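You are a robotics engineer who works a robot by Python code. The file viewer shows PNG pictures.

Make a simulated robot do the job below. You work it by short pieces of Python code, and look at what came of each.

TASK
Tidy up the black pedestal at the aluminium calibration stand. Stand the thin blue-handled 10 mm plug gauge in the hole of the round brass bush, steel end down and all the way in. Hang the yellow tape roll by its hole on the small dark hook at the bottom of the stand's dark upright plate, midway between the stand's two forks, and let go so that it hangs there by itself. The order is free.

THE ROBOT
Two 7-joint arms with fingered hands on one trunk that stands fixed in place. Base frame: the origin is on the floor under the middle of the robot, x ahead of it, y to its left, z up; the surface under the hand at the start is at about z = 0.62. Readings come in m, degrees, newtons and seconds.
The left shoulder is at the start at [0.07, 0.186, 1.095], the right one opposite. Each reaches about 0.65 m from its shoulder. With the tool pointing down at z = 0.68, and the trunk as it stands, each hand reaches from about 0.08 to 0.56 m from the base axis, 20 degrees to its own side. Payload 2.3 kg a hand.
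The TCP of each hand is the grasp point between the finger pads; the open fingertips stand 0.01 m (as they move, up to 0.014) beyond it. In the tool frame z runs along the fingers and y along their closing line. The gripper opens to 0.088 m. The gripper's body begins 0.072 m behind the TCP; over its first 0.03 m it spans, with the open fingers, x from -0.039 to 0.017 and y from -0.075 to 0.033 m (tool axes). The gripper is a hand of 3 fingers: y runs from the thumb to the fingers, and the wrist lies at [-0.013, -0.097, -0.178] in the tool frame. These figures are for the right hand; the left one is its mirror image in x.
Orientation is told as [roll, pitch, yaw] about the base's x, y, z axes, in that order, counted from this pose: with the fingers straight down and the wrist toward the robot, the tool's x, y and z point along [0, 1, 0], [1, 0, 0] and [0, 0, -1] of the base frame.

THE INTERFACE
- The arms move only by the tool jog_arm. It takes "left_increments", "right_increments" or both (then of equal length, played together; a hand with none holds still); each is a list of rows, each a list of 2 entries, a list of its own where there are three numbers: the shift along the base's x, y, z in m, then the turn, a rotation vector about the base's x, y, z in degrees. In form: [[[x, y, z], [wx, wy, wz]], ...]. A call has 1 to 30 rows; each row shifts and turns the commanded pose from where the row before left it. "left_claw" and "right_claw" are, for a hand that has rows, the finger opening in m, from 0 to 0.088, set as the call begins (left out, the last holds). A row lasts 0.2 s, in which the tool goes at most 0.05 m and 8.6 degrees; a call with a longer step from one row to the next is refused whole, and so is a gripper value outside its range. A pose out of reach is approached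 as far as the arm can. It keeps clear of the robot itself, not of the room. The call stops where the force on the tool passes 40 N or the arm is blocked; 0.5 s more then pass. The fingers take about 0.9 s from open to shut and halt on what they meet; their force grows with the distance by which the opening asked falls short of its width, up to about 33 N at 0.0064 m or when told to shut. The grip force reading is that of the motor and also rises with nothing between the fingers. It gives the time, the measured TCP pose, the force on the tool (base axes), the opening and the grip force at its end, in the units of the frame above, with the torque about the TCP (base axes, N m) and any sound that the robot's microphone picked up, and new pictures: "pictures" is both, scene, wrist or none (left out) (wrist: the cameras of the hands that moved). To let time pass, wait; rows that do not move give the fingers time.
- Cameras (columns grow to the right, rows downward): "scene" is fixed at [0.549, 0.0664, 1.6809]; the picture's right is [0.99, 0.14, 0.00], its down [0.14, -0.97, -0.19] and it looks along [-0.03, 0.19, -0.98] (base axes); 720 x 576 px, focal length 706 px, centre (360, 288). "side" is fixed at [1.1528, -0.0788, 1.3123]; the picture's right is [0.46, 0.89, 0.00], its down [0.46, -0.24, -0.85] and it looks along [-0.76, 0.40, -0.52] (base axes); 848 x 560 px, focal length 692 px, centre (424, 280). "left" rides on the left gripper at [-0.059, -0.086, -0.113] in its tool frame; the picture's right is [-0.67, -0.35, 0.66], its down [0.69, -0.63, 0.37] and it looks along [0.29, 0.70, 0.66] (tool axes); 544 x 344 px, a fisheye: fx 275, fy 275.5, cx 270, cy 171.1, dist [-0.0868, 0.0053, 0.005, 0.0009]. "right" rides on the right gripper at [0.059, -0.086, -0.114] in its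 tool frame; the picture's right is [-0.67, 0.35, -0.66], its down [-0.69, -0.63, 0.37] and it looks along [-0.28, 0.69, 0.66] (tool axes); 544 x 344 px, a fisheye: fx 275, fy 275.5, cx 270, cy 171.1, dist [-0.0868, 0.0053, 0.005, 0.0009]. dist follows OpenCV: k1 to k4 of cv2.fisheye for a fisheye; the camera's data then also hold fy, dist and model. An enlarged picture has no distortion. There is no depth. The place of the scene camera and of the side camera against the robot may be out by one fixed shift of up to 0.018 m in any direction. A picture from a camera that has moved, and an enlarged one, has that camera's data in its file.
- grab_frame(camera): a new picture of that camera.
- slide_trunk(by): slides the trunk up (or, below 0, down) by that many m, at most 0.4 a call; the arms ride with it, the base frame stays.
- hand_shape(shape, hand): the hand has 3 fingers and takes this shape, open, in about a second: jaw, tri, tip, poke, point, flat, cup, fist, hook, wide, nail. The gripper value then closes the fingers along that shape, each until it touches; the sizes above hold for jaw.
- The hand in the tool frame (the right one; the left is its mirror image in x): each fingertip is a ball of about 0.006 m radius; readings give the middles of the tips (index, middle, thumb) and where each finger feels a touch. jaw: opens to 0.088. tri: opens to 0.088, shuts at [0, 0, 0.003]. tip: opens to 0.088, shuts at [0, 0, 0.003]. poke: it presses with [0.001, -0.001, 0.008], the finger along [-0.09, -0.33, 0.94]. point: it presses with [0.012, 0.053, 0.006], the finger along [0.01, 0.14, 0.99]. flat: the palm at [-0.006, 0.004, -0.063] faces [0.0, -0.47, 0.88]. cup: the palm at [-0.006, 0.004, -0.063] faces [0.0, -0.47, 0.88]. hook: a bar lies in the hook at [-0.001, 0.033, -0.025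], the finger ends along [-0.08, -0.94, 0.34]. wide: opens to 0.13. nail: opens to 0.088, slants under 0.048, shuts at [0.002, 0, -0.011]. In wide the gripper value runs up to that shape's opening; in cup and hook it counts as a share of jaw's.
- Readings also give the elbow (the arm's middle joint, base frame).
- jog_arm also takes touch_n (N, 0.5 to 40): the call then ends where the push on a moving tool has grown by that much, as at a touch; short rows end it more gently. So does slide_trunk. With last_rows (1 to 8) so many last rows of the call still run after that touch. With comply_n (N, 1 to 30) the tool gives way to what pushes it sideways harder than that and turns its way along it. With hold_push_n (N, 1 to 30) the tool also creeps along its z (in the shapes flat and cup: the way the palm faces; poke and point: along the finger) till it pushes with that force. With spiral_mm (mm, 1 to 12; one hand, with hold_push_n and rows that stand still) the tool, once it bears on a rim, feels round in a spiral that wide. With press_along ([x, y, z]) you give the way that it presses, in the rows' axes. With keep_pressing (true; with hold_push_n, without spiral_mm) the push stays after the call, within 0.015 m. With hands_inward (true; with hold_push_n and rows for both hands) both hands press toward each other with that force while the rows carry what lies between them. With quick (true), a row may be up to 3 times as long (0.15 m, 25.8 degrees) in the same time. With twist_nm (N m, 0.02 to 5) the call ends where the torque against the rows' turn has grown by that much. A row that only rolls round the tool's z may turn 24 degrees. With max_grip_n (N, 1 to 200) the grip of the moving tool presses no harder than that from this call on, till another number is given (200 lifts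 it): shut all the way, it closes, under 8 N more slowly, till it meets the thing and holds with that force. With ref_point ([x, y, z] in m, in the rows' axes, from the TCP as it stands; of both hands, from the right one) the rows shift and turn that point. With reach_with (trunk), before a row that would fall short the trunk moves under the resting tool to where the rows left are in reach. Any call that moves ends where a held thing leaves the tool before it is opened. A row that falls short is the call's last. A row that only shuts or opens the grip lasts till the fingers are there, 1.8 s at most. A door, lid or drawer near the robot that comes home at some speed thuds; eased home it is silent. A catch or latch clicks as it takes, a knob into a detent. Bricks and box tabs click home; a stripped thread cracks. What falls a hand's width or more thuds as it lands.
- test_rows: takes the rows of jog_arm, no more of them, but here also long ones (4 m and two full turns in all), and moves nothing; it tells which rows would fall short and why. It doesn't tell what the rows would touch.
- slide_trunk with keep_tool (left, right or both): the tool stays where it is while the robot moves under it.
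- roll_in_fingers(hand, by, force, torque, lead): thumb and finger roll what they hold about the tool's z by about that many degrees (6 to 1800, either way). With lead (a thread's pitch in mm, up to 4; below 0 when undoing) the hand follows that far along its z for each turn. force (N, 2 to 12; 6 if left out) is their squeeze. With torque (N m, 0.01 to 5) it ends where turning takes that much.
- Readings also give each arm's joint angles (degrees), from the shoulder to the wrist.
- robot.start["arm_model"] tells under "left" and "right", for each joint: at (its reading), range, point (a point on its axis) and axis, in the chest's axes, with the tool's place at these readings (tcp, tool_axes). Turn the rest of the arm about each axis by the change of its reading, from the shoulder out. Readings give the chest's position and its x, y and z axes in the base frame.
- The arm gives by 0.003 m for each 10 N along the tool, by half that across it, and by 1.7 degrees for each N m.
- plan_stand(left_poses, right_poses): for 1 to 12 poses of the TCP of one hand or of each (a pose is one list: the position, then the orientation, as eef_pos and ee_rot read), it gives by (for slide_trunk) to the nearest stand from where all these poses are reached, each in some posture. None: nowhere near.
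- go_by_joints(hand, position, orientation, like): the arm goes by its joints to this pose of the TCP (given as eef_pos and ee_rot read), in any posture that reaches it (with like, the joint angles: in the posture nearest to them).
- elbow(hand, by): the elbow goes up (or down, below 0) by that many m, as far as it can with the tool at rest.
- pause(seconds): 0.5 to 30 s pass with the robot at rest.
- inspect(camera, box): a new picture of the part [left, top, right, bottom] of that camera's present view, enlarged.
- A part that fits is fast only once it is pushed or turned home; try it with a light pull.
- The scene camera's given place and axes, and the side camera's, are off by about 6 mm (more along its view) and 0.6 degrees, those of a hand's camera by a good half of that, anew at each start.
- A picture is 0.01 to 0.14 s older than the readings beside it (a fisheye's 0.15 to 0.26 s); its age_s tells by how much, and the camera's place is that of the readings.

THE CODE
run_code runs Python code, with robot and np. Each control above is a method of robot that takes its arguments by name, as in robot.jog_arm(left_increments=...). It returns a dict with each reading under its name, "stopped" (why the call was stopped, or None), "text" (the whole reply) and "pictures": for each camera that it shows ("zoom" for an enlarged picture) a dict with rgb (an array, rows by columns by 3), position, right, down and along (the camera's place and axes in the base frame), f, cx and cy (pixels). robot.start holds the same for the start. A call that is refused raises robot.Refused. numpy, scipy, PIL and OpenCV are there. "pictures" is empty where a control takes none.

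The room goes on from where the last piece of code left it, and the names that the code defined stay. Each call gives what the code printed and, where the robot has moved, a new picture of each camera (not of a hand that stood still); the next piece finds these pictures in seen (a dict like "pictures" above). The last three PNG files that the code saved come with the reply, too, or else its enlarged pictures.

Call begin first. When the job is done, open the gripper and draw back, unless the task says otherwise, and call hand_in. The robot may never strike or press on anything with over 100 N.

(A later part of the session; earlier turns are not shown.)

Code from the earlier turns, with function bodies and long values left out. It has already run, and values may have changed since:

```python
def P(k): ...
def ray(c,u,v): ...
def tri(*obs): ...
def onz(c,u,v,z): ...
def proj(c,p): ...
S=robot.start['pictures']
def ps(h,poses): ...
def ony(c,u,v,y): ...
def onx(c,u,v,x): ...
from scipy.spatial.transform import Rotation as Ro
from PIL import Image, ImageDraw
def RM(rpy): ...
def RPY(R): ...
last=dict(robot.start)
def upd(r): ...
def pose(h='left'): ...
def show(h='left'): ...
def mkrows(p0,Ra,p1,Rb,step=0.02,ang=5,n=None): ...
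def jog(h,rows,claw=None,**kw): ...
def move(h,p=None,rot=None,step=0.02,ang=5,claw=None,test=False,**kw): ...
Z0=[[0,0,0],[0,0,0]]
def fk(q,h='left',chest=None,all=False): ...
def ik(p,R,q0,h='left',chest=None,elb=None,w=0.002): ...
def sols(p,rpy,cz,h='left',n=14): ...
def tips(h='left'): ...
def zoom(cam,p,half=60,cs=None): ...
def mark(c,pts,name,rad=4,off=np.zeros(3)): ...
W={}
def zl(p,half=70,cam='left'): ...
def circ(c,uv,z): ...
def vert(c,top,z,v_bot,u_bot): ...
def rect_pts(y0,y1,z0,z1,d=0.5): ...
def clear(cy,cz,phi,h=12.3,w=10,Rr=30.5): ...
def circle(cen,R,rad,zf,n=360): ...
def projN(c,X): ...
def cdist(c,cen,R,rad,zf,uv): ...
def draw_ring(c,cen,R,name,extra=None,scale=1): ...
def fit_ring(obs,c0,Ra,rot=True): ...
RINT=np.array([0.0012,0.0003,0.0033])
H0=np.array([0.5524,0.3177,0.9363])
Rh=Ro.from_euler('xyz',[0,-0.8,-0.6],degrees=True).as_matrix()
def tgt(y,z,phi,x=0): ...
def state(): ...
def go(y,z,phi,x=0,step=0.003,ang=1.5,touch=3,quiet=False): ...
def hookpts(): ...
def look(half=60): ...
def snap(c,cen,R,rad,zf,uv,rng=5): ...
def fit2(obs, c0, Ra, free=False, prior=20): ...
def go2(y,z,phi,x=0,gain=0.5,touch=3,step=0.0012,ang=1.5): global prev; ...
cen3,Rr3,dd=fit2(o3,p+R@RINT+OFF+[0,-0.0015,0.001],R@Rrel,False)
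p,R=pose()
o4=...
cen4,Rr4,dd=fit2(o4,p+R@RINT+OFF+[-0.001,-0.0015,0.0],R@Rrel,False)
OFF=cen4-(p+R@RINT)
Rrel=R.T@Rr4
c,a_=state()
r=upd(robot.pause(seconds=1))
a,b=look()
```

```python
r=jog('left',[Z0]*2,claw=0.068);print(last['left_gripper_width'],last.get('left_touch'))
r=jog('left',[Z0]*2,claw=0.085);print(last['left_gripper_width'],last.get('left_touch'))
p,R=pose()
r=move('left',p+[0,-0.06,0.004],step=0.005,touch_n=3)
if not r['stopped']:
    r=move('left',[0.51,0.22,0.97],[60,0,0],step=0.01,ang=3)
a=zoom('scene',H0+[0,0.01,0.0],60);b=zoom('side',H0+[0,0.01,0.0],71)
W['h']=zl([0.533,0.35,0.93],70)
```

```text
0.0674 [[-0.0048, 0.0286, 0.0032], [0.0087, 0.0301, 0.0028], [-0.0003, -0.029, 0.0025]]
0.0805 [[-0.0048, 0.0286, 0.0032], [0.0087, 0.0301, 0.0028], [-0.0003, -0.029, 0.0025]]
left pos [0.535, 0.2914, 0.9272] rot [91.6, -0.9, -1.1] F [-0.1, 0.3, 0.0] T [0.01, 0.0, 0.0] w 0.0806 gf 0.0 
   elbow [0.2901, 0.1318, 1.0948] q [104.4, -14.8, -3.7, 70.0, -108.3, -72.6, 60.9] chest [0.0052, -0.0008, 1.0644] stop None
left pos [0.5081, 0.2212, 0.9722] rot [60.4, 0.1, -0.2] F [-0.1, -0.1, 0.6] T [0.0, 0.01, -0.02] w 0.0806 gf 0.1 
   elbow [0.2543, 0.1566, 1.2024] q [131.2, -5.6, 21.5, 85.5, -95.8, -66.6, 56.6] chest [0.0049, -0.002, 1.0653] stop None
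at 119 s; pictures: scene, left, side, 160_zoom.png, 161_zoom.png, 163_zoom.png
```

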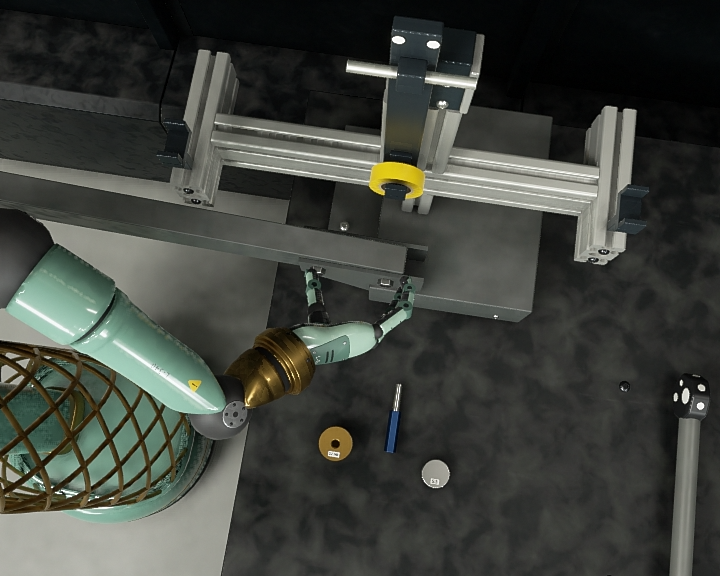

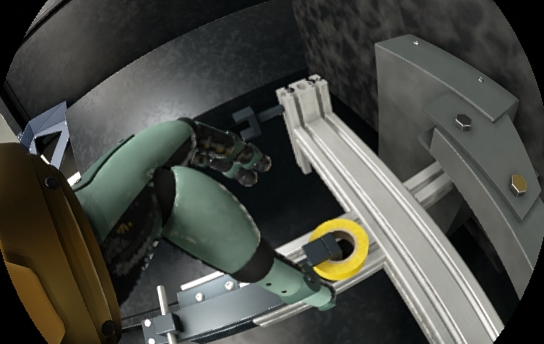

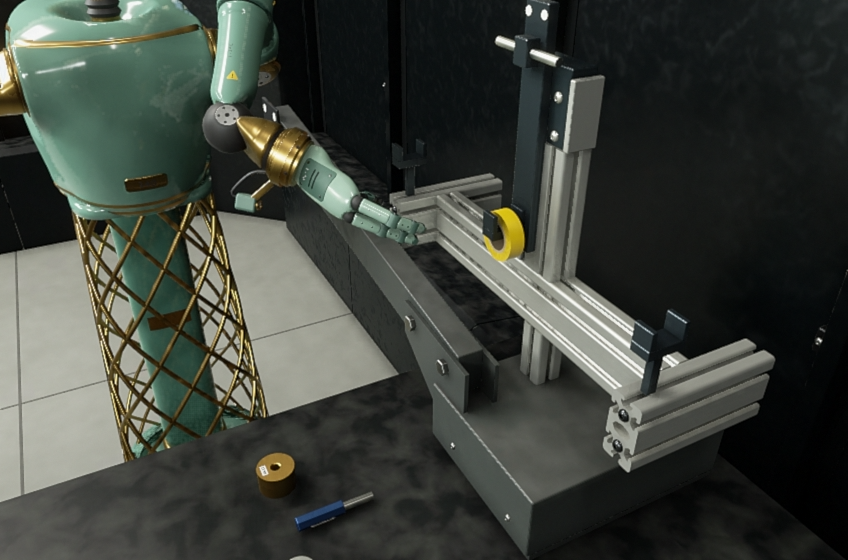

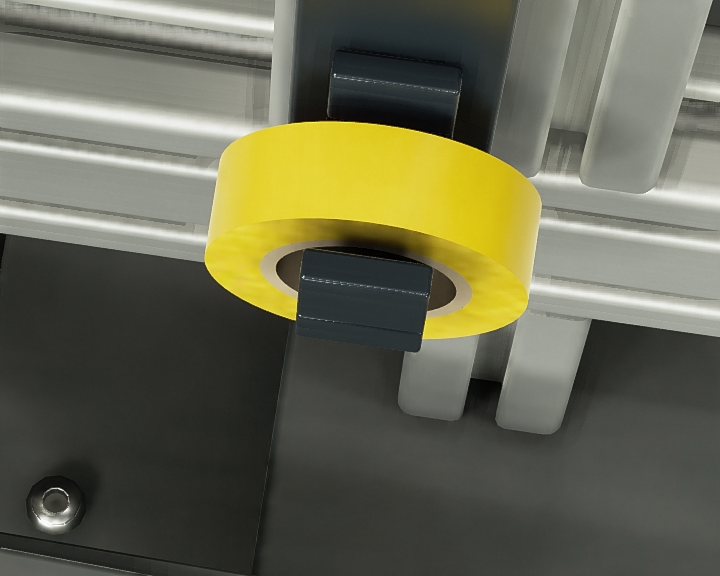

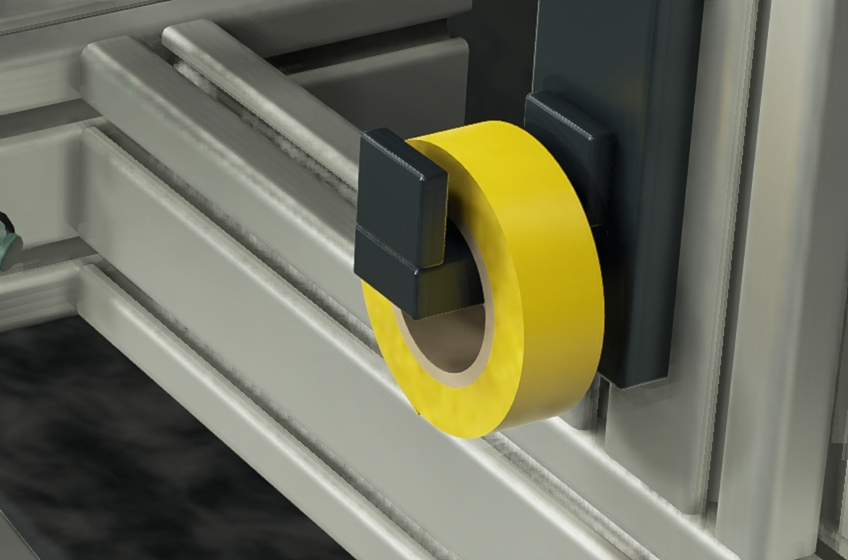

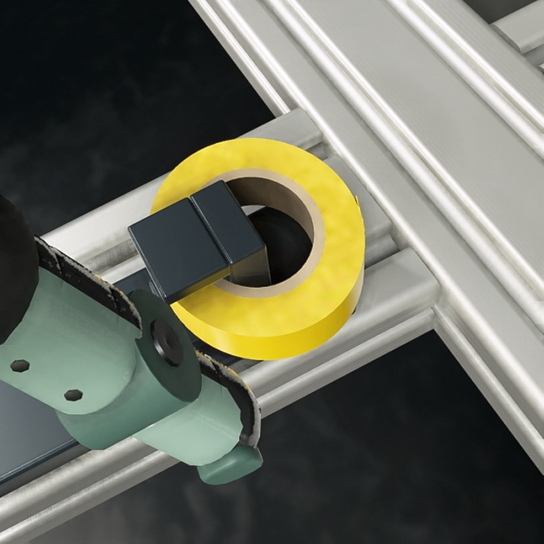

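```python
def upd(r):
    for k in('left_touch','right_touch'): last.pop(k,None)
    for k,v in r.items():
        if k!='pictures': last[k]=v
    return r
def beam_d(p):
    top=0.79+(0.56-p[0])*0.19;dy=max(0.268-p[1],p[1]-0.31,0);dz=max(p[2]-top,top-0.07-p[2],0);return np.hypot(dy,dz)
def armclear(pts):
    a=[pts[1]+(pts[3]-pts[1])*t for t in np.linspace(0.3,1,6)]+[pts[3]+(pts[5]-pts[3])*t for t in np.linspace(0,1,8)]
    return min(beam_d(p) for p in a)
def sweep(p,R,cz,q0):
    out=[]
    for el in [[0.25,0.1,cz+0.15],[0.25,0.2,cz+0.15],[0.2,0.3,cz+0.05],[0.15,0.3,cz-0.15],[0.1,0.2,cz-0.25],[0.1,0.12,cz-0.25]]:
        q,e,ea,pts=ik(np.array(p),R,q0,'left',[0.004,0,cz],elb=np.array(el),w=0.03)
        if e<0.003 and ea<1.5: print('     ',np.round(q),np.round(pts[3],3),'clr %.3f'%armclear(pts))
for p,rot in [([0.578,0.07,0.630],[0,0,0]),([0.578,0.07,0.630],[0,-5,0]),([0.578,0.07,0.630],[10,-5,0]),([0.578,0.07,0.630],[15,0,0])]:
    print(p,rot,ps('left',[p+rot]))
print('pick');sweep([0.578,0.07,0.630],RM([0,0,0]),0.84,[110,0,10,60,0,10,0])
for yaw in [0,25,50]:
  for cz in [0.88,0.97]:
    print('ins',yaw,cz,ps('left',[[0.498,0.047,0.70,-90,0,yaw]]) if cz==0.88 else '');sweep([0.498,0.047,0.70],RM([-90,0,yaw]),cz,[80,10,30,90,-10,70,40])
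```

```text
[0.578, 0.07, 0.63] [0, 0, 0] by: None
[0.578, 0.07, 0.63] [0, -5, 0] by: -0.3
[0.578, 0.07, 0.63] [10, -5, 0] by: -0.3
[0.578, 0.07, 0.63] [15, 0, 0] by: None
pick
      [107. -18.  -8.  44.   4. -27.  16.] [0.285 0.117 0.883] clr 0.104
      [106.  -6.  22.  44. -48. -32.  41.] [0.293 0.151 0.881] clr 0.093
      [ 93.   6.  68.  45. -99. -49.  49.] [0.299 0.187 0.846] clr 0.081
      [  72.    3.  128.   45. -149.  -69.   34.] [0.292 0.179 0.783] clr 0.085
      [105. -22. -20.  42.  23. -29.   7.] [0.283 0.106 0.876] clr 0.107
      [105. -22. -20.  42.  23. -29.   7.] [0.283 0.106 0.876] clr 0.107
ins 0 0.88 by: -0.3
      [ 91.  -7. -22.  71. -42.  91. 120.] [0.298 0.164 0.864] clr 0.063
      [ 94.   6.  -2.  71. -61.  79. 111.] [0.298 0.209 0.873] clr 0.050
      [ 87.  28.  36.  71. -93.  55. 105.] [0.276 0.281 0.85 ] clr 0.000
      [  52.   39.  104.   71. -163.   28.  135.] [0.224 0.311 0.766] clr 0.000
      [  51.   39.  104.   71. -163.   28.  135.] [0.224 0.311 0.766] clr 0.000
      [  51.   39.  104.   71. -163.   28.  135.] [0.224 0.311 0.766] clr 0.000
ins 0 0.97 
      [ 64.  -1. -21.  33. -41.  79. 124.] [0.267 0.191 0.852] clr 0.058
      [ 65.   6.   2.  33. -63.  74. 119.] [0.267 0.207 0.855] clr 0.051
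      [ 61.  15.  40.  32. -99.  63. 118.] [0.258 0.23  0.847] clr 0.038
      [  46.   20.  101.   30. -163.   52.  131.] [0.235 0.24  0.821] clr 0.028
      [ 51.   5.   0.   3. -65.  69. 134.] [0.232 0.206 0.809] clr 0.055
      [ 51.   6.  25.   3. -90.  68. 134.] [0.233 0.199 0.809] clr 0.059
ins 25 0.88 by: -0.2
      [ 99. -16. -12.  96. -13.  91. 104.] [0.291 0.125 0.892] clr 0.102
      [ 99.   1.   5.  96. -28.  84.  87.] [0.299 0.187 0.896] clr 0.084
      [ 89.  28.  37.  96. -48.  65.  61.] [0.277 0.281 0.858] clr 0.003
      [ 27.  35. 129.  96. -54.  16.   7.] [0.172 0.302 0.711] clr 0.025
      [ 17.  26. 146.  96. -11.   8. -48.] [0.151 0.274 0.684] clr 0.046
      [ 17.  26. 146.  96. -11.   8. -48.] [0.151 0.273 0.684] clr 0.046
ins 25 0.97 
      [ 75. -13. -15.  70. -11.  86. 102.] [0.281 0.14  0.892] clr 0.110
      [ 76.  -0.   5.  70. -29.  82.  89.] [0.287 0.183 0.895] clr 0.090
      [ 68.  19.  39.  69. -56.  66.  72.] [0.268 0.247 0.873] clr 0.033
      [  31.   28.  113.   69. -107.   29.   65.] [0.186 0.275 0.794] clr 0.000
      [  17.   18.  144.   69. -163.   16.   98.] [0.152 0.244 0.764] clr 0.033
      [  17.   18.  144.   69. -163.   16.   98.] [0.152 0.243 0.764] clr 0.034
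ins 50 0.88 by: -0.2
      [101. -22.   5. 101.  20.  91.  90.] [0.281 0.097 0.899] clr 0.110
      [ 98.  -7.  18. 101.   6.  94.  74.] [0.296 0.15  0.891] clr 0.095
      [ 82.  18.  47. 101. -20.  90.  42.] [0.288 0.24  0.835] clr 0.028
      [ 32.  27. 113. 101. -50.  60.  -0.] [0.191 0.269 0.704] clr 0.041
      [  9.   9. 146. 101. -57.  36. -24.] [0.126 0.207 0.658] clr 0.077
      [  9.   9. 146. 101. -57.  36. -24.] [0.126 0.206 0.658] clr 0.077
ins 50 0.97 
      [ 76. -22.  -5.  75.  19.  88.  89.] [0.271 0.101 0.898] clr 0.133
      [ 76. -10.  12.  75.   4.  90.  76.] [0.281 0.14  0.893] clr 0.123
      [ 65.  10.  44.  75. -26.  86.  52.] [0.269 0.209 0.859] clr 0.060
      [ 32.  20. 102.  75. -66.  59.  26.] [0.191 0.243 0.784] clr 0.026
      [  9.   5. 146.  75. -99.  30.  20.] [0.124 0.191 0.747] clr 0.079
      [  9.   5. 146.  75. -99.  30.  20.] [0.124 0.191 0.747] clr 0.079
at 119 s; pictures: scene, side
```

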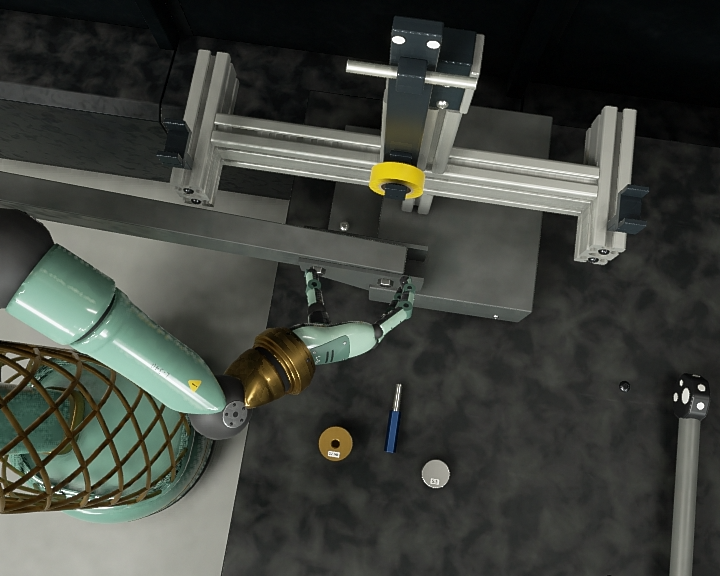

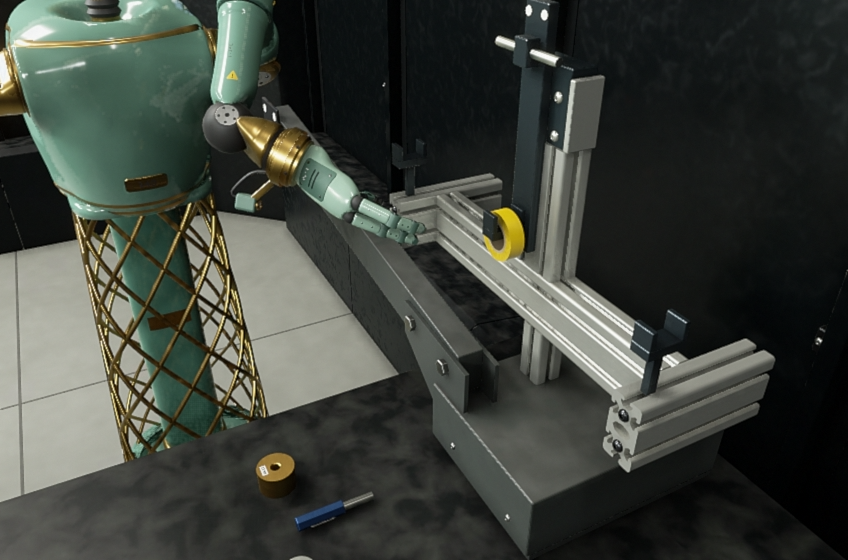

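```python
r=move('left',[0.51,0.14,0.96],[25,0,0],step=0.012,ang=4)
r=move('left',[0.53,0.09,0.92],[0,-4,0],step=0.012,ang=4)
r=upd(robot.slide_trunk(by=-0.14));show()
sh=np.array(last['chest position'])+[0.065,0.185,0]
print(proj(S['side'],sh),proj(S['side'],sh+[0,0.05,0]),proj(S['side'],sh+[0,0.082,0]))
W['i']=zl([0.578,0.09,0.627],60)
```

```text
left pos [0.5081, 0.1407, 0.9605] rot [25.0, 0.2, 0.2] F [-0.4, 0.1, -0.2] T [-0.01, 0.0, 0.04] w 0.0806 gf 0.1 
   elbow [0.2515, 0.1944, 1.2101] q [133.5, 5.4, 35.7, 83.1, -83.3, -56.2, 58.7] chest [0.0051, -0.002, 1.0656] stop None
left pos [0.5308, 0.0913, 0.9167] rot [0.1, -3.8, 0.1] F [0.5, -0.2, 0.2] T [-0.02, 0.02, -0.02] w 0.0806 gf 0.1 
   elbow [0.2643, 0.217, 1.1823] q [125.6, 11.6, 37.4, 83.8, -90.5, -36.4, 75.0] chest [0.0055, -0.0019, 1.0663] stop None
left pos [0.5307, 0.0912, 0.7789] rot [-0.1, -3.7, 0.1] F [-0.1, 0.8, -0.1] T [-0.01, 0.04, -0.02] w 0.0806 gf 0.1 
   elbow [0.2624, 0.2178, 1.0424] q [125.9, 11.8, 37.3, 83.8, -90.0, -36.0, 74.7] chest [0.0023, -0.0017, 0.9249] stop None
[257.8394 138.3494] [287.4536 133.5458] [305.8759 130.5575]
at 125 s; pictures: scene, right, left, side, 177_zoom.png
```

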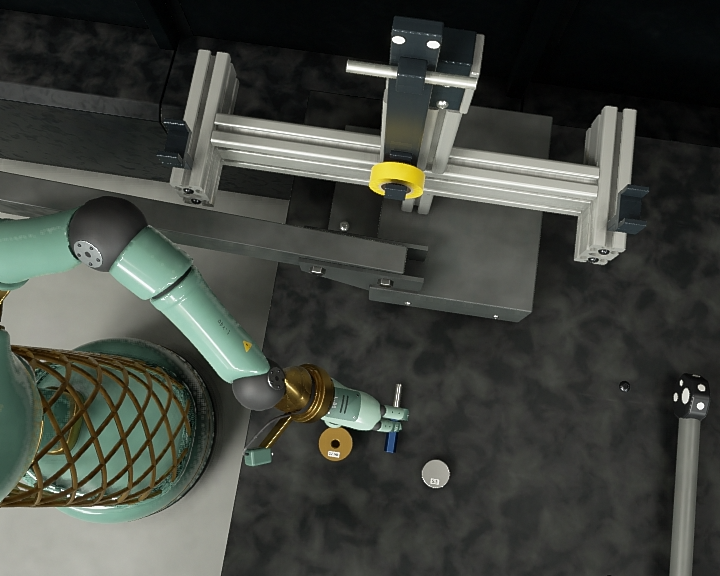

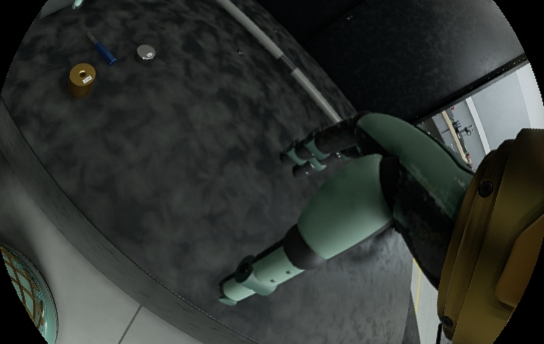

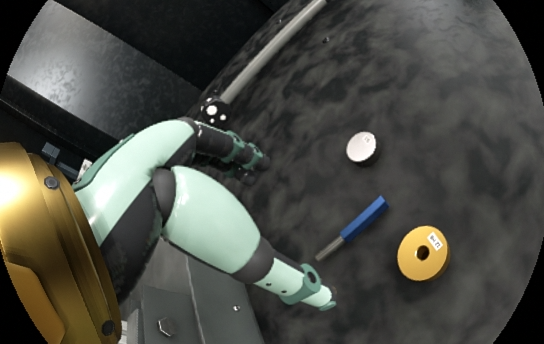

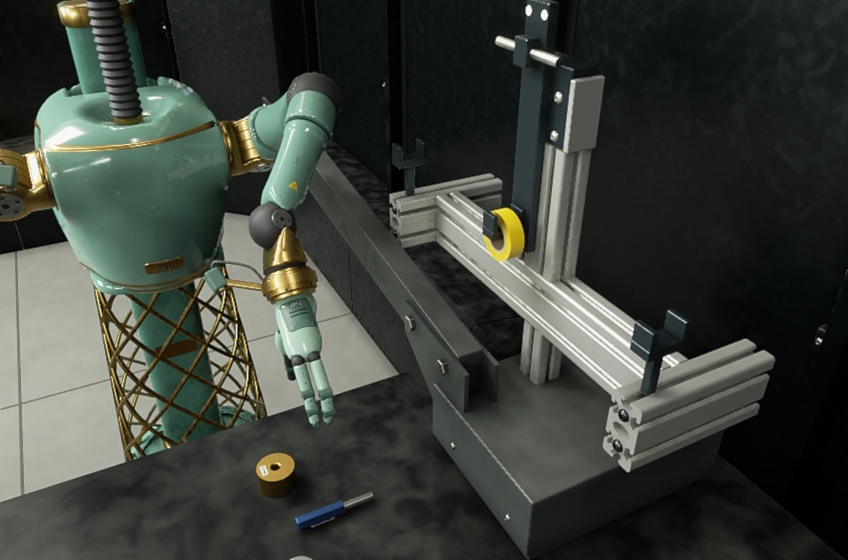

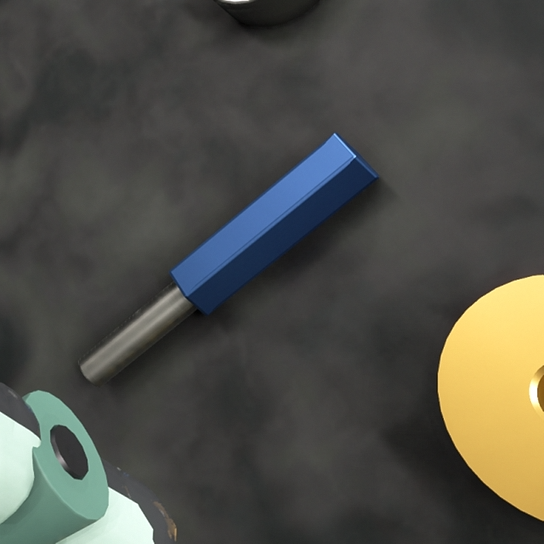

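```python
c=W['i'];print('tip',onz(c,87,373,0.627),'sh',onz(c,188,294,0.627),'end',onz(c,356,157,0.627))
print('top face',onz(c,336,133,0.6345),onz(c,356,155,0.6345),onz(c,171,273,0.6345),onz(c,188,295,0.6345))
print(tri((W['a'],90,229),(W['b'],71,327),(c,87,373)))
print(onz(S['side'],*proj(S['side'],[0,0,0])*0+[276,467],0.6641))
r=upd(robot.elbow(hand='left',by=0.02));show()
r=move('left',[0.555,0.085,0.79],[3,-4,0],step=0.01)
r=upd(robot.slide_trunk(by=-0.085));show()
move('left',[0.578,0.072,0.629],[3,-4,0],test=True)
move('left',[0.578,0.072,0.629],[0,0,0],test=True)
```

```text
tip [0.5787 0.149  0.627 ] sh [0.5779 0.1093 0.627 ] end [0.578  0.0488 0.627 ]
top face [0.5829 0.0479 0.6345] [0.5744 0.048  0.6345] [0.5821 0.1079 0.6345] [0.5736 0.1072 0.6345]
(array([0.5754, 0.1461, 0.6316]), [0.0007, 0.0009, 0.0009])
[0.5192 0.0438 0.6641]
left pos [0.5308, 0.0907, 0.7784] rot [-0.1, -3.7, 0.0] F [0.0, 0.3, -0.4] T [0.01, 0.03, -0.02] w 0.0806 gf 0.0 
   elbow [0.2538, 0.187, 1.0601] q [131.1, 3.1, 24.5, 83.8, -76.2, -25.1, 72.0] chest [0.0042, -0.0027, 0.9252] stop None
left pos [0.5552, 0.0846, 0.7903] rot [2.9, -4.2, -0.1] F [0.2, -0.1, 0.3] T [0.01, -0.02, 0.0] w 0.0806 gf 0.1 
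   elbow [0.2683, 0.1804, 1.0417] q [125.9, 1.8, 29.6, 70.7, -70.4, -33.6, 60.0] chest [0.0045, -0.0022, 0.9253] stop None
left pos [0.5557, 0.0855, 0.7065] rot [3.1, -4.2, -0.1] F [-0.5, -0.1, 0.0] T [-0.04, 0.05, 0.0] w 0.0806 gf 0.1 
   elbow [0.2656, 0.179, 0.9626] q [126.0, 1.4, 29.0, 70.8, -70.0, -33.1, 60.1] chest [0.003, -0.0021, 0.8413] stop None
every row is in reach
left fingertips at the last pose, as now bent (base frame): [[0.626, 0.066, 0.628], [0.627, 0.081, 0.627], [0.529, 0.071, 0.622]]
every row is in reach
left fingertips at the last pose, as now bent (base frame): [[0.626, 0.066, 0.625], [0.627, 0.081, 0.623], [0.529, 0.071, 0.625]]
at 128 s; pictures: scene, right, left, side
```

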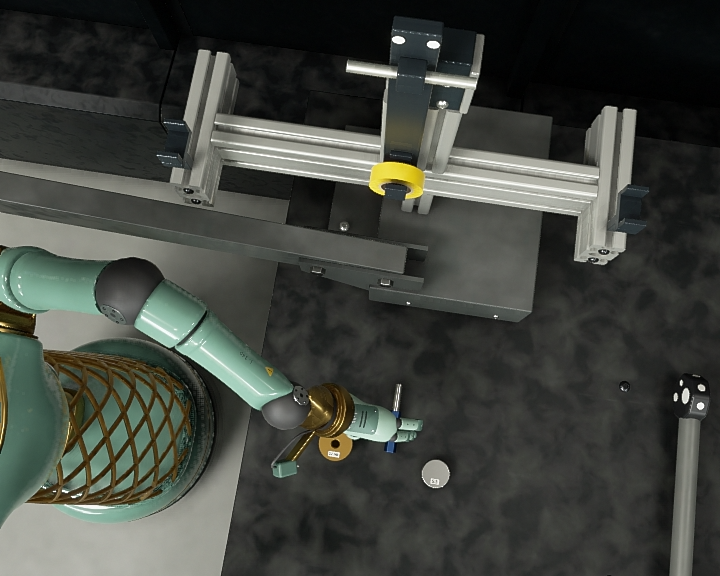

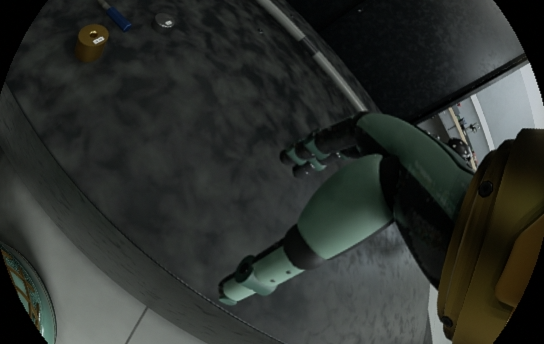

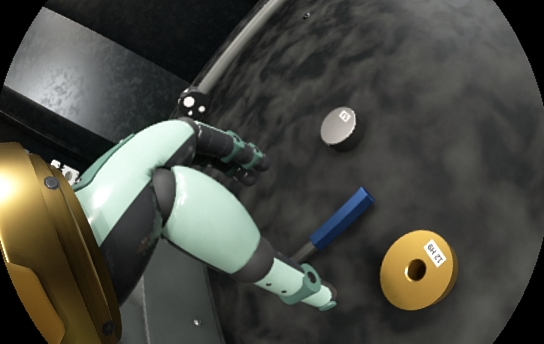

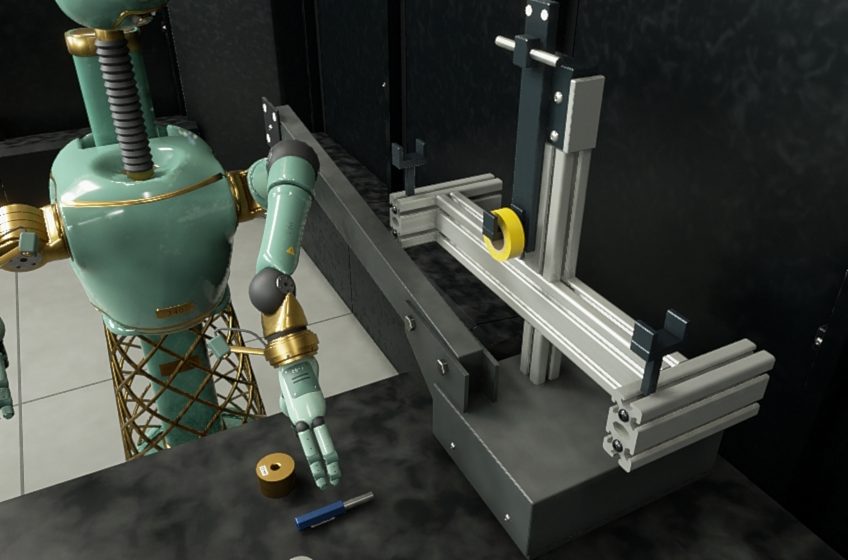

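```python
GR=[4,-1,0]
r=jog('left',[Z0],claw=0.04)
r=move('left',[0.578,0.071,0.665],GR,step=0.007)
r=move('left',[0.578,0.071,0.652],GR,step=0.004,touch_n=3)
print(last['left_fingertips'])
W['j']=zl([0.578,0.085,0.63],85)
b=zoom('side',[0.597,0.07,0.65],70)
```

```text
left pos [0.5763, 0.0721, 0.6629] rot [4.0, -0.8, 0.0] F [0.0, 0.4, -0.4] T [0.04, 0.02, 0.0] w 0.0402 gf 0.0 
   elbow [0.2906, 0.1636, 0.9047] q [111.2, -2.9, 32.5, 50.4, -65.0, -39.1, 48.4] chest [0.0041, -0.0016, 0.8394] stop None
left pos [0.5772, 0.0731, 0.6516] rot [4.0, -0.9, 0.1] F [-0.5, 0.1, -0.8] T [-0.01, 0.0, 0.01] w 0.0402 gf 0.1 
   elbow [0.291, 0.1611, 0.9023] q [109.6, -3.5, 31.6, 49.7, -65.3, -37.9, 49.2] chest [0.004, -0.0016, 0.8394] stop None
[[-0.0049, 0.026, 0.0025], [0.0092, 0.0261, 0.003], [-0.0007, -0.0266, 0.0026]]
at 133 s; pictures: scene, left, side, 189_zoom.png, 190_zoom.png
```

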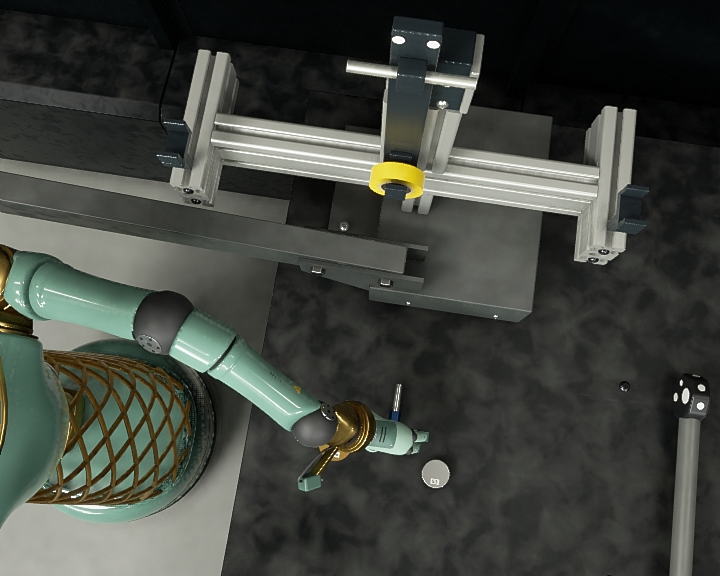

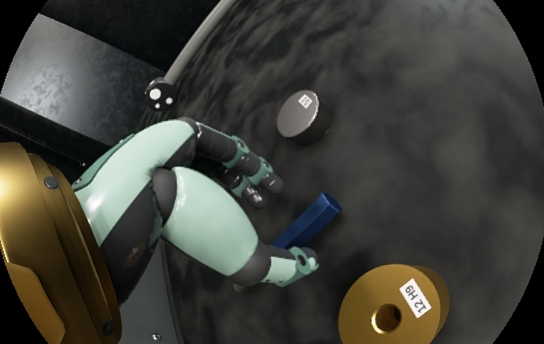

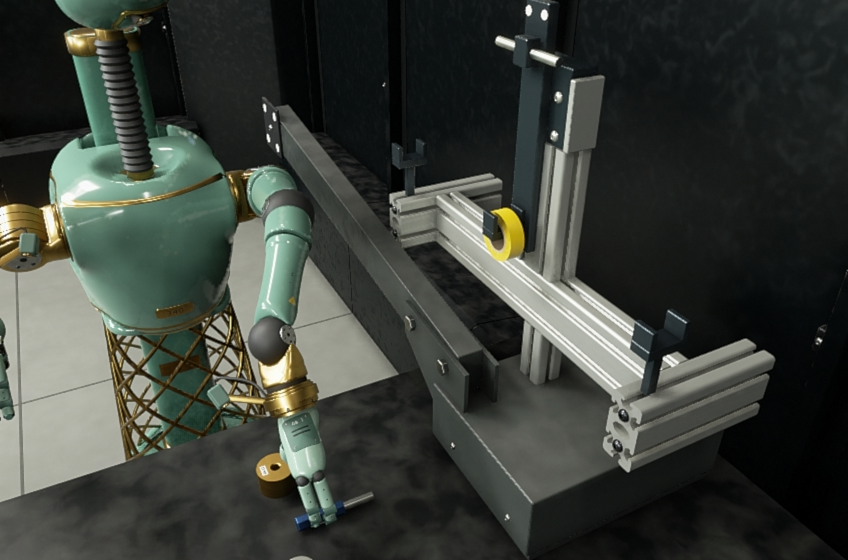

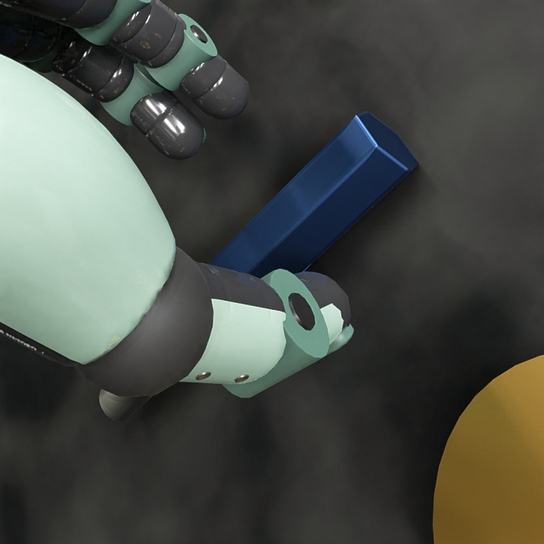

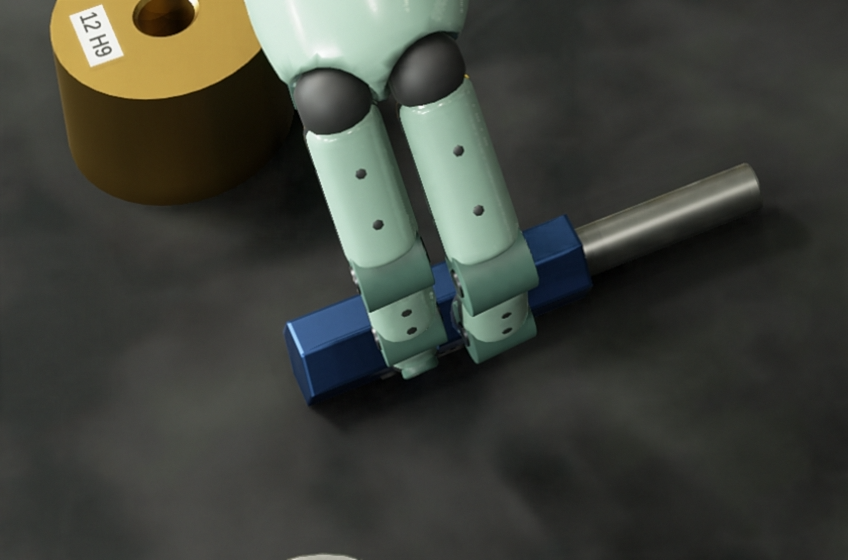

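```python
c=W['j'];print(onz(c,358,113,0.6345),onz(c,376,145,0.6345),onz(c,113,405,0.627))
r=move('left',[0.5785,0.071,0.638],GR,step=0.003,touch_n=2.5)
r=jog('left',[[[0,0,-0.0008],[0,0,0]]]*16,touch_n=2);show();print(last.get('left_touch'))
r=jog('left',[[[0,0,0.0012],[0,0,0]],Z0,Z0]);show();print(last.get('left_touch'))
r=jog('left',[Z0],claw=0.0,max_grip_n=7);r=jog('left',[Z0]*4);show();print(last['left_fingertips'],last.get('left_touch'))
W['k']=zl([0.578,0.085,0.63],85)
b=zoom('side',[0.597,0.07,0.65],70)
```

```text
[0.5827 0.0467 0.6345] [0.574  0.0474 0.6345] [0.5777 0.1468 0.627 ]
left pos [0.5798, 0.0688, 0.6391] rot [4.1, -1.3, -0.1] F [0.2, 0.3, -0.7] T [0.03, -0.01, 0.04] w 0.0402 gf 0.0 
   elbow [0.293, 0.1572, 0.8883] q [107.0, -4.7, 30.6, 47.3, -65.8, -36.7, 49.9] chest [0.0039, -0.0016, 0.8394] stop None
left pos [0.581, 0.068, 0.631] rot [4.1, -1.3, -0.1] F [-0.5, 0.2, 2.6] T [0.0, 0.08, -0.02] w 0.0396 gf 0.1 
   elbow [0.2944, 0.1531, 0.8799] q [104.8, -5.5, 30.3, 44.9, -65.6, -36.5, 49.3] chest [0.0029, -0.0014, 0.8412] stop stopped in row 14 (left hand): the force on the tool changed by as much as was asked; the commanded pose now lies on the row's line, as far along as the tool got
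[None, None, [-0.0031, -0.031, 0.0099]]
left pos [0.5817, 0.0688, 0.6309] rot [4.1, -1.3, -0.1] F [0.2, 0.5, 0.4] T [0.0, -0.01, 0.02] w 0.0402 gf 0.0 
   elbow [0.2928, 0.1508, 0.8808] q [105.1, -5.3, 30.1, 45.5, -65.7, -36.2, 49.7] chest [0.0033, -0.0015, 0.8411] stop None
None
left pos [0.5817, 0.0686, 0.631] rot [4.1, -1.3, -0.1] F [0.7, 0.0, -0.1] T [-0.03, 0.0, -0.01] w 0.0121 gf 6.6 
   elbow [0.2928, 0.1508, 0.8808] q [105.1, -5.3, 30.1, 45.5, -65.7, -36.2, 49.7] chest [0.0033, -0.0015, 0.8412] stop None
[[-0.0053, 0.0105, 0.0029], [0.0095, 0.0112, 0.0034], [-0.0004, -0.0147, 0.0029]] [[-0.0051, 0.0072, 0.0025], [0.0097, 0.0068, 0.0041], [0.0012, -0.0106, 0.0032]]
at 142 s; pictures: scene, left, side, 198_zoom.png, 199_zoom.png
```

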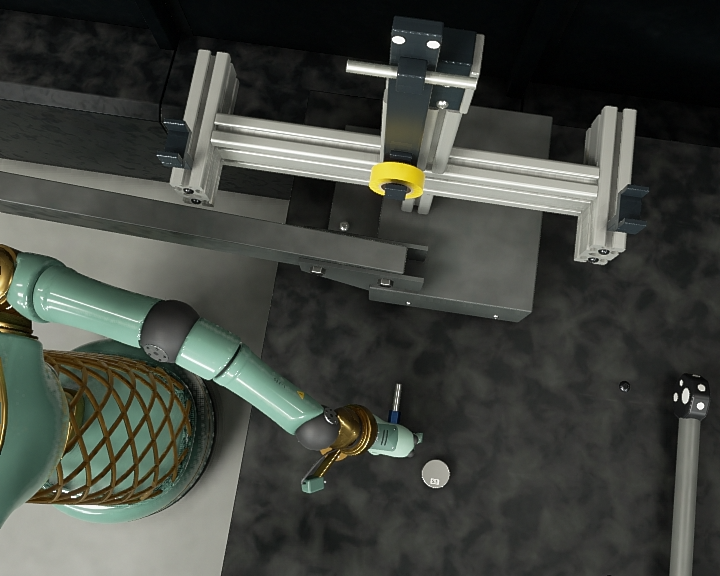

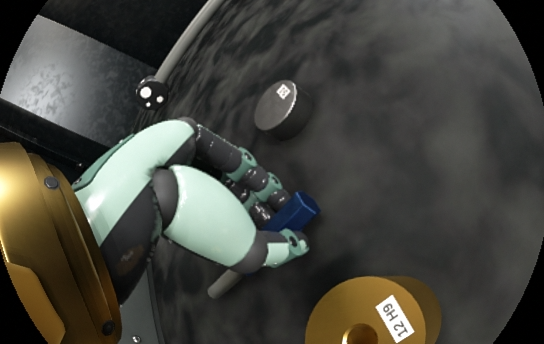

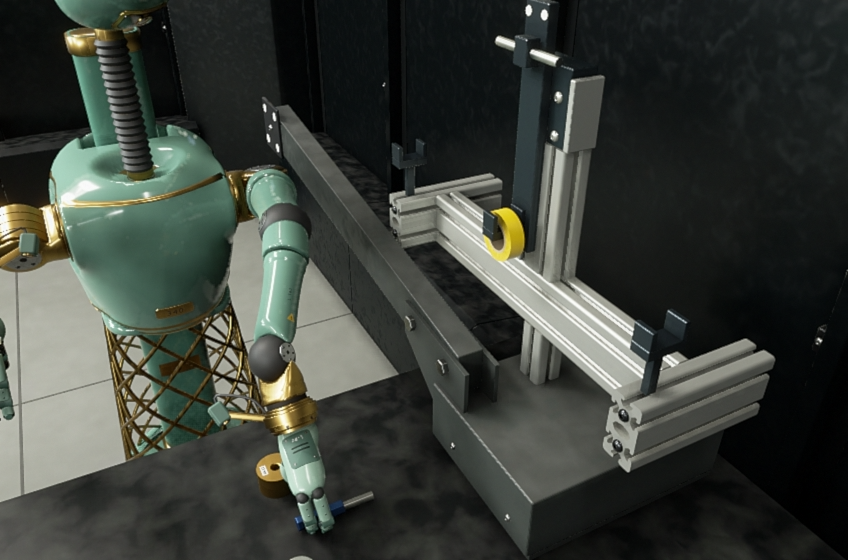

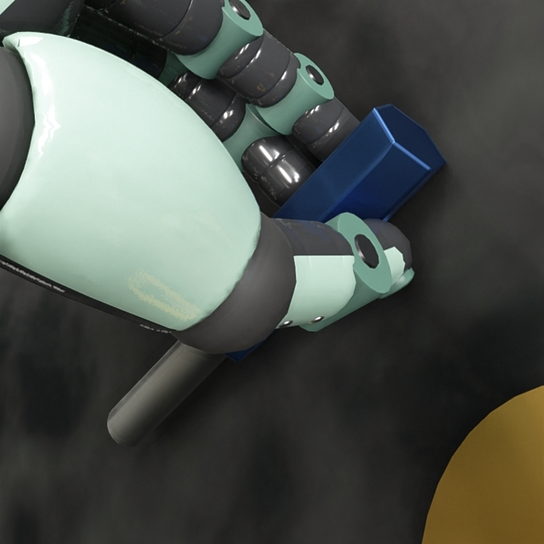

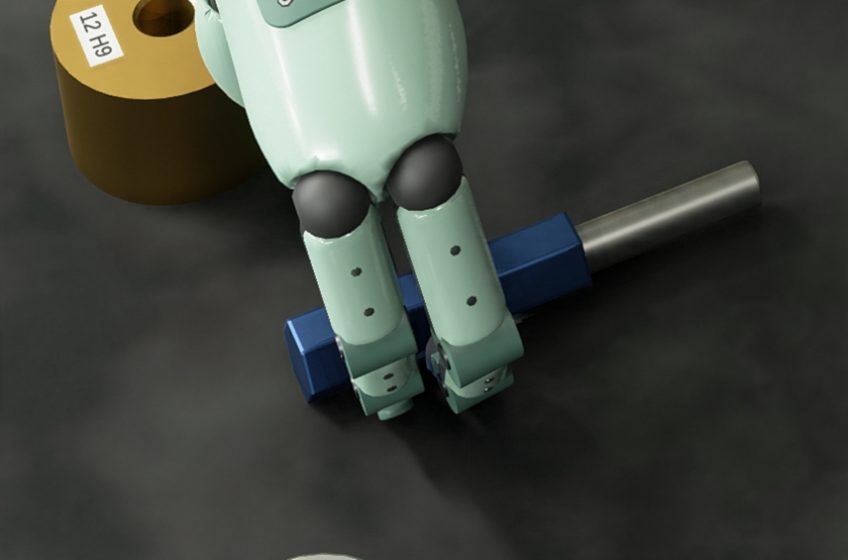

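```python
r=jog('left',[Z0]*4,claw=0.0,max_grip_n=12);print(last['left_gripper_width'],last['left_finger_force'],last.get('left_touch'))
r=jog('left',[[[0,0,0.002],[0,0,0]]]*6+[Z0]*3);show();print(last['left_fingertips'],last.get('left_touch'))
W['k2']=zl(pose()[0]+[0,0.016,0],85)
b=zoom('side',[0.597,0.07,0.65],70)
```

```text
0.0116 11.8 [[-0.0058, 0.0076, 0.0033], [0.009, 0.0067, 0.004], [-0.0006, -0.0116, 0.0031]]
left pos [0.5806, 0.0696, 0.6436] rot [4.1, -1.3, -0.1] F [-0.6, -0.2, -0.8] T [0.01, 0.01, 0.03] w 0.0104 gf 11.9 
   elbow [0.2919, 0.1554, 0.8897] q [107.5, -4.7, 30.5, 47.4, -65.1, -36.9, 49.4] chest [0.0048, -0.0008, 0.8405] stop None
[[-0.0057, 0.0083, 0.0041], [0.0089, 0.0104, 0.0023], [-0.0017, -0.0136, 0.0029]] [[-0.0058, 0.0054, 0.0017], [0.0082, 0.0072, 0.0053], [-0.0005, -0.011, 0.004]]
at 144 s; pictures: scene, left, side, 204_zoom.png, 205_zoom.png
```

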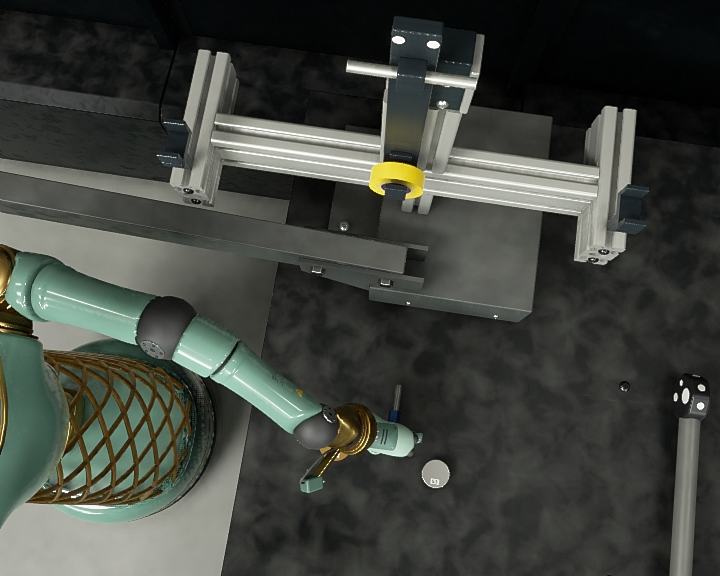

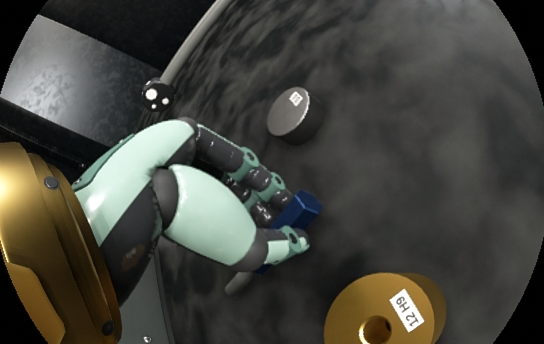

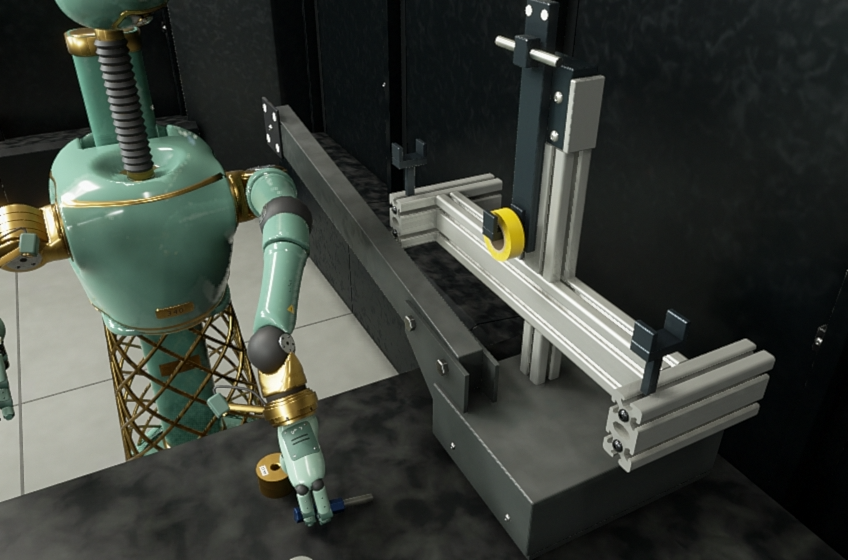

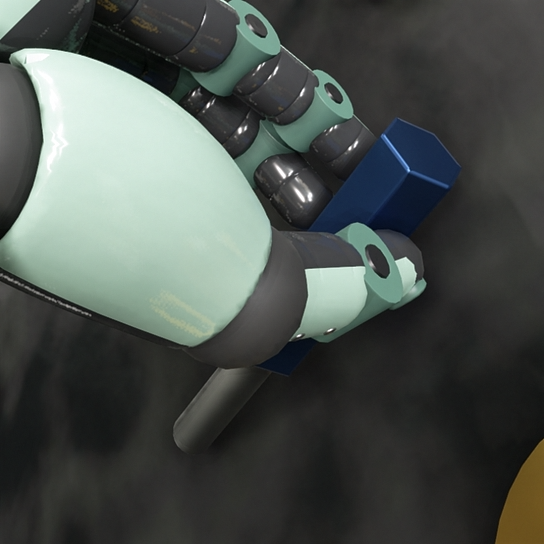

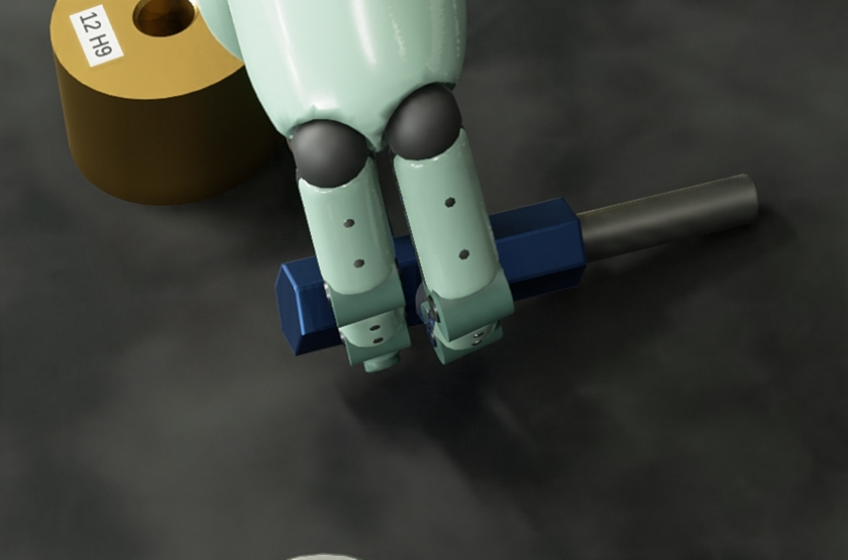

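```python
r=jog('left',[[[0,0,0.0015],[0,0,0]]]*7+[Z0]*4);show();print(last['left_fingertips'],last.get('left_touch'))
W['k3']=zl(pose()[0]+[0,0.016,0],85)
b=zoom('side',[0.597,0.07,0.65],70)
```

```text
left pos [0.5814, 0.0687, 0.6524] rot [4.1, -1.3, -0.1] F [0.0, 0.6, -1.6] T [-0.02, 0.01, 0.04] w 0.0101 gf 11.4 
   elbow [0.2901, 0.1577, 0.8926] q [108.5, -4.6, 31.3, 46.8, -64.1, -38.3, 47.8] chest [0.0048, -0.0008, 0.8405] stop None
[[-0.005, 0.01, 0.0026], [0.0091, 0.0096, 0.0028], [-0.0017, -0.0136, 0.0029]] [[-0.0047, 0.0078, 0.0019], [0.008, 0.0063, 0.0044], [-0.0017, -0.0101, 0.0044]]
at 147 s; pictures: scene, left, side, 209_zoom.png, 210_zoom.png
```

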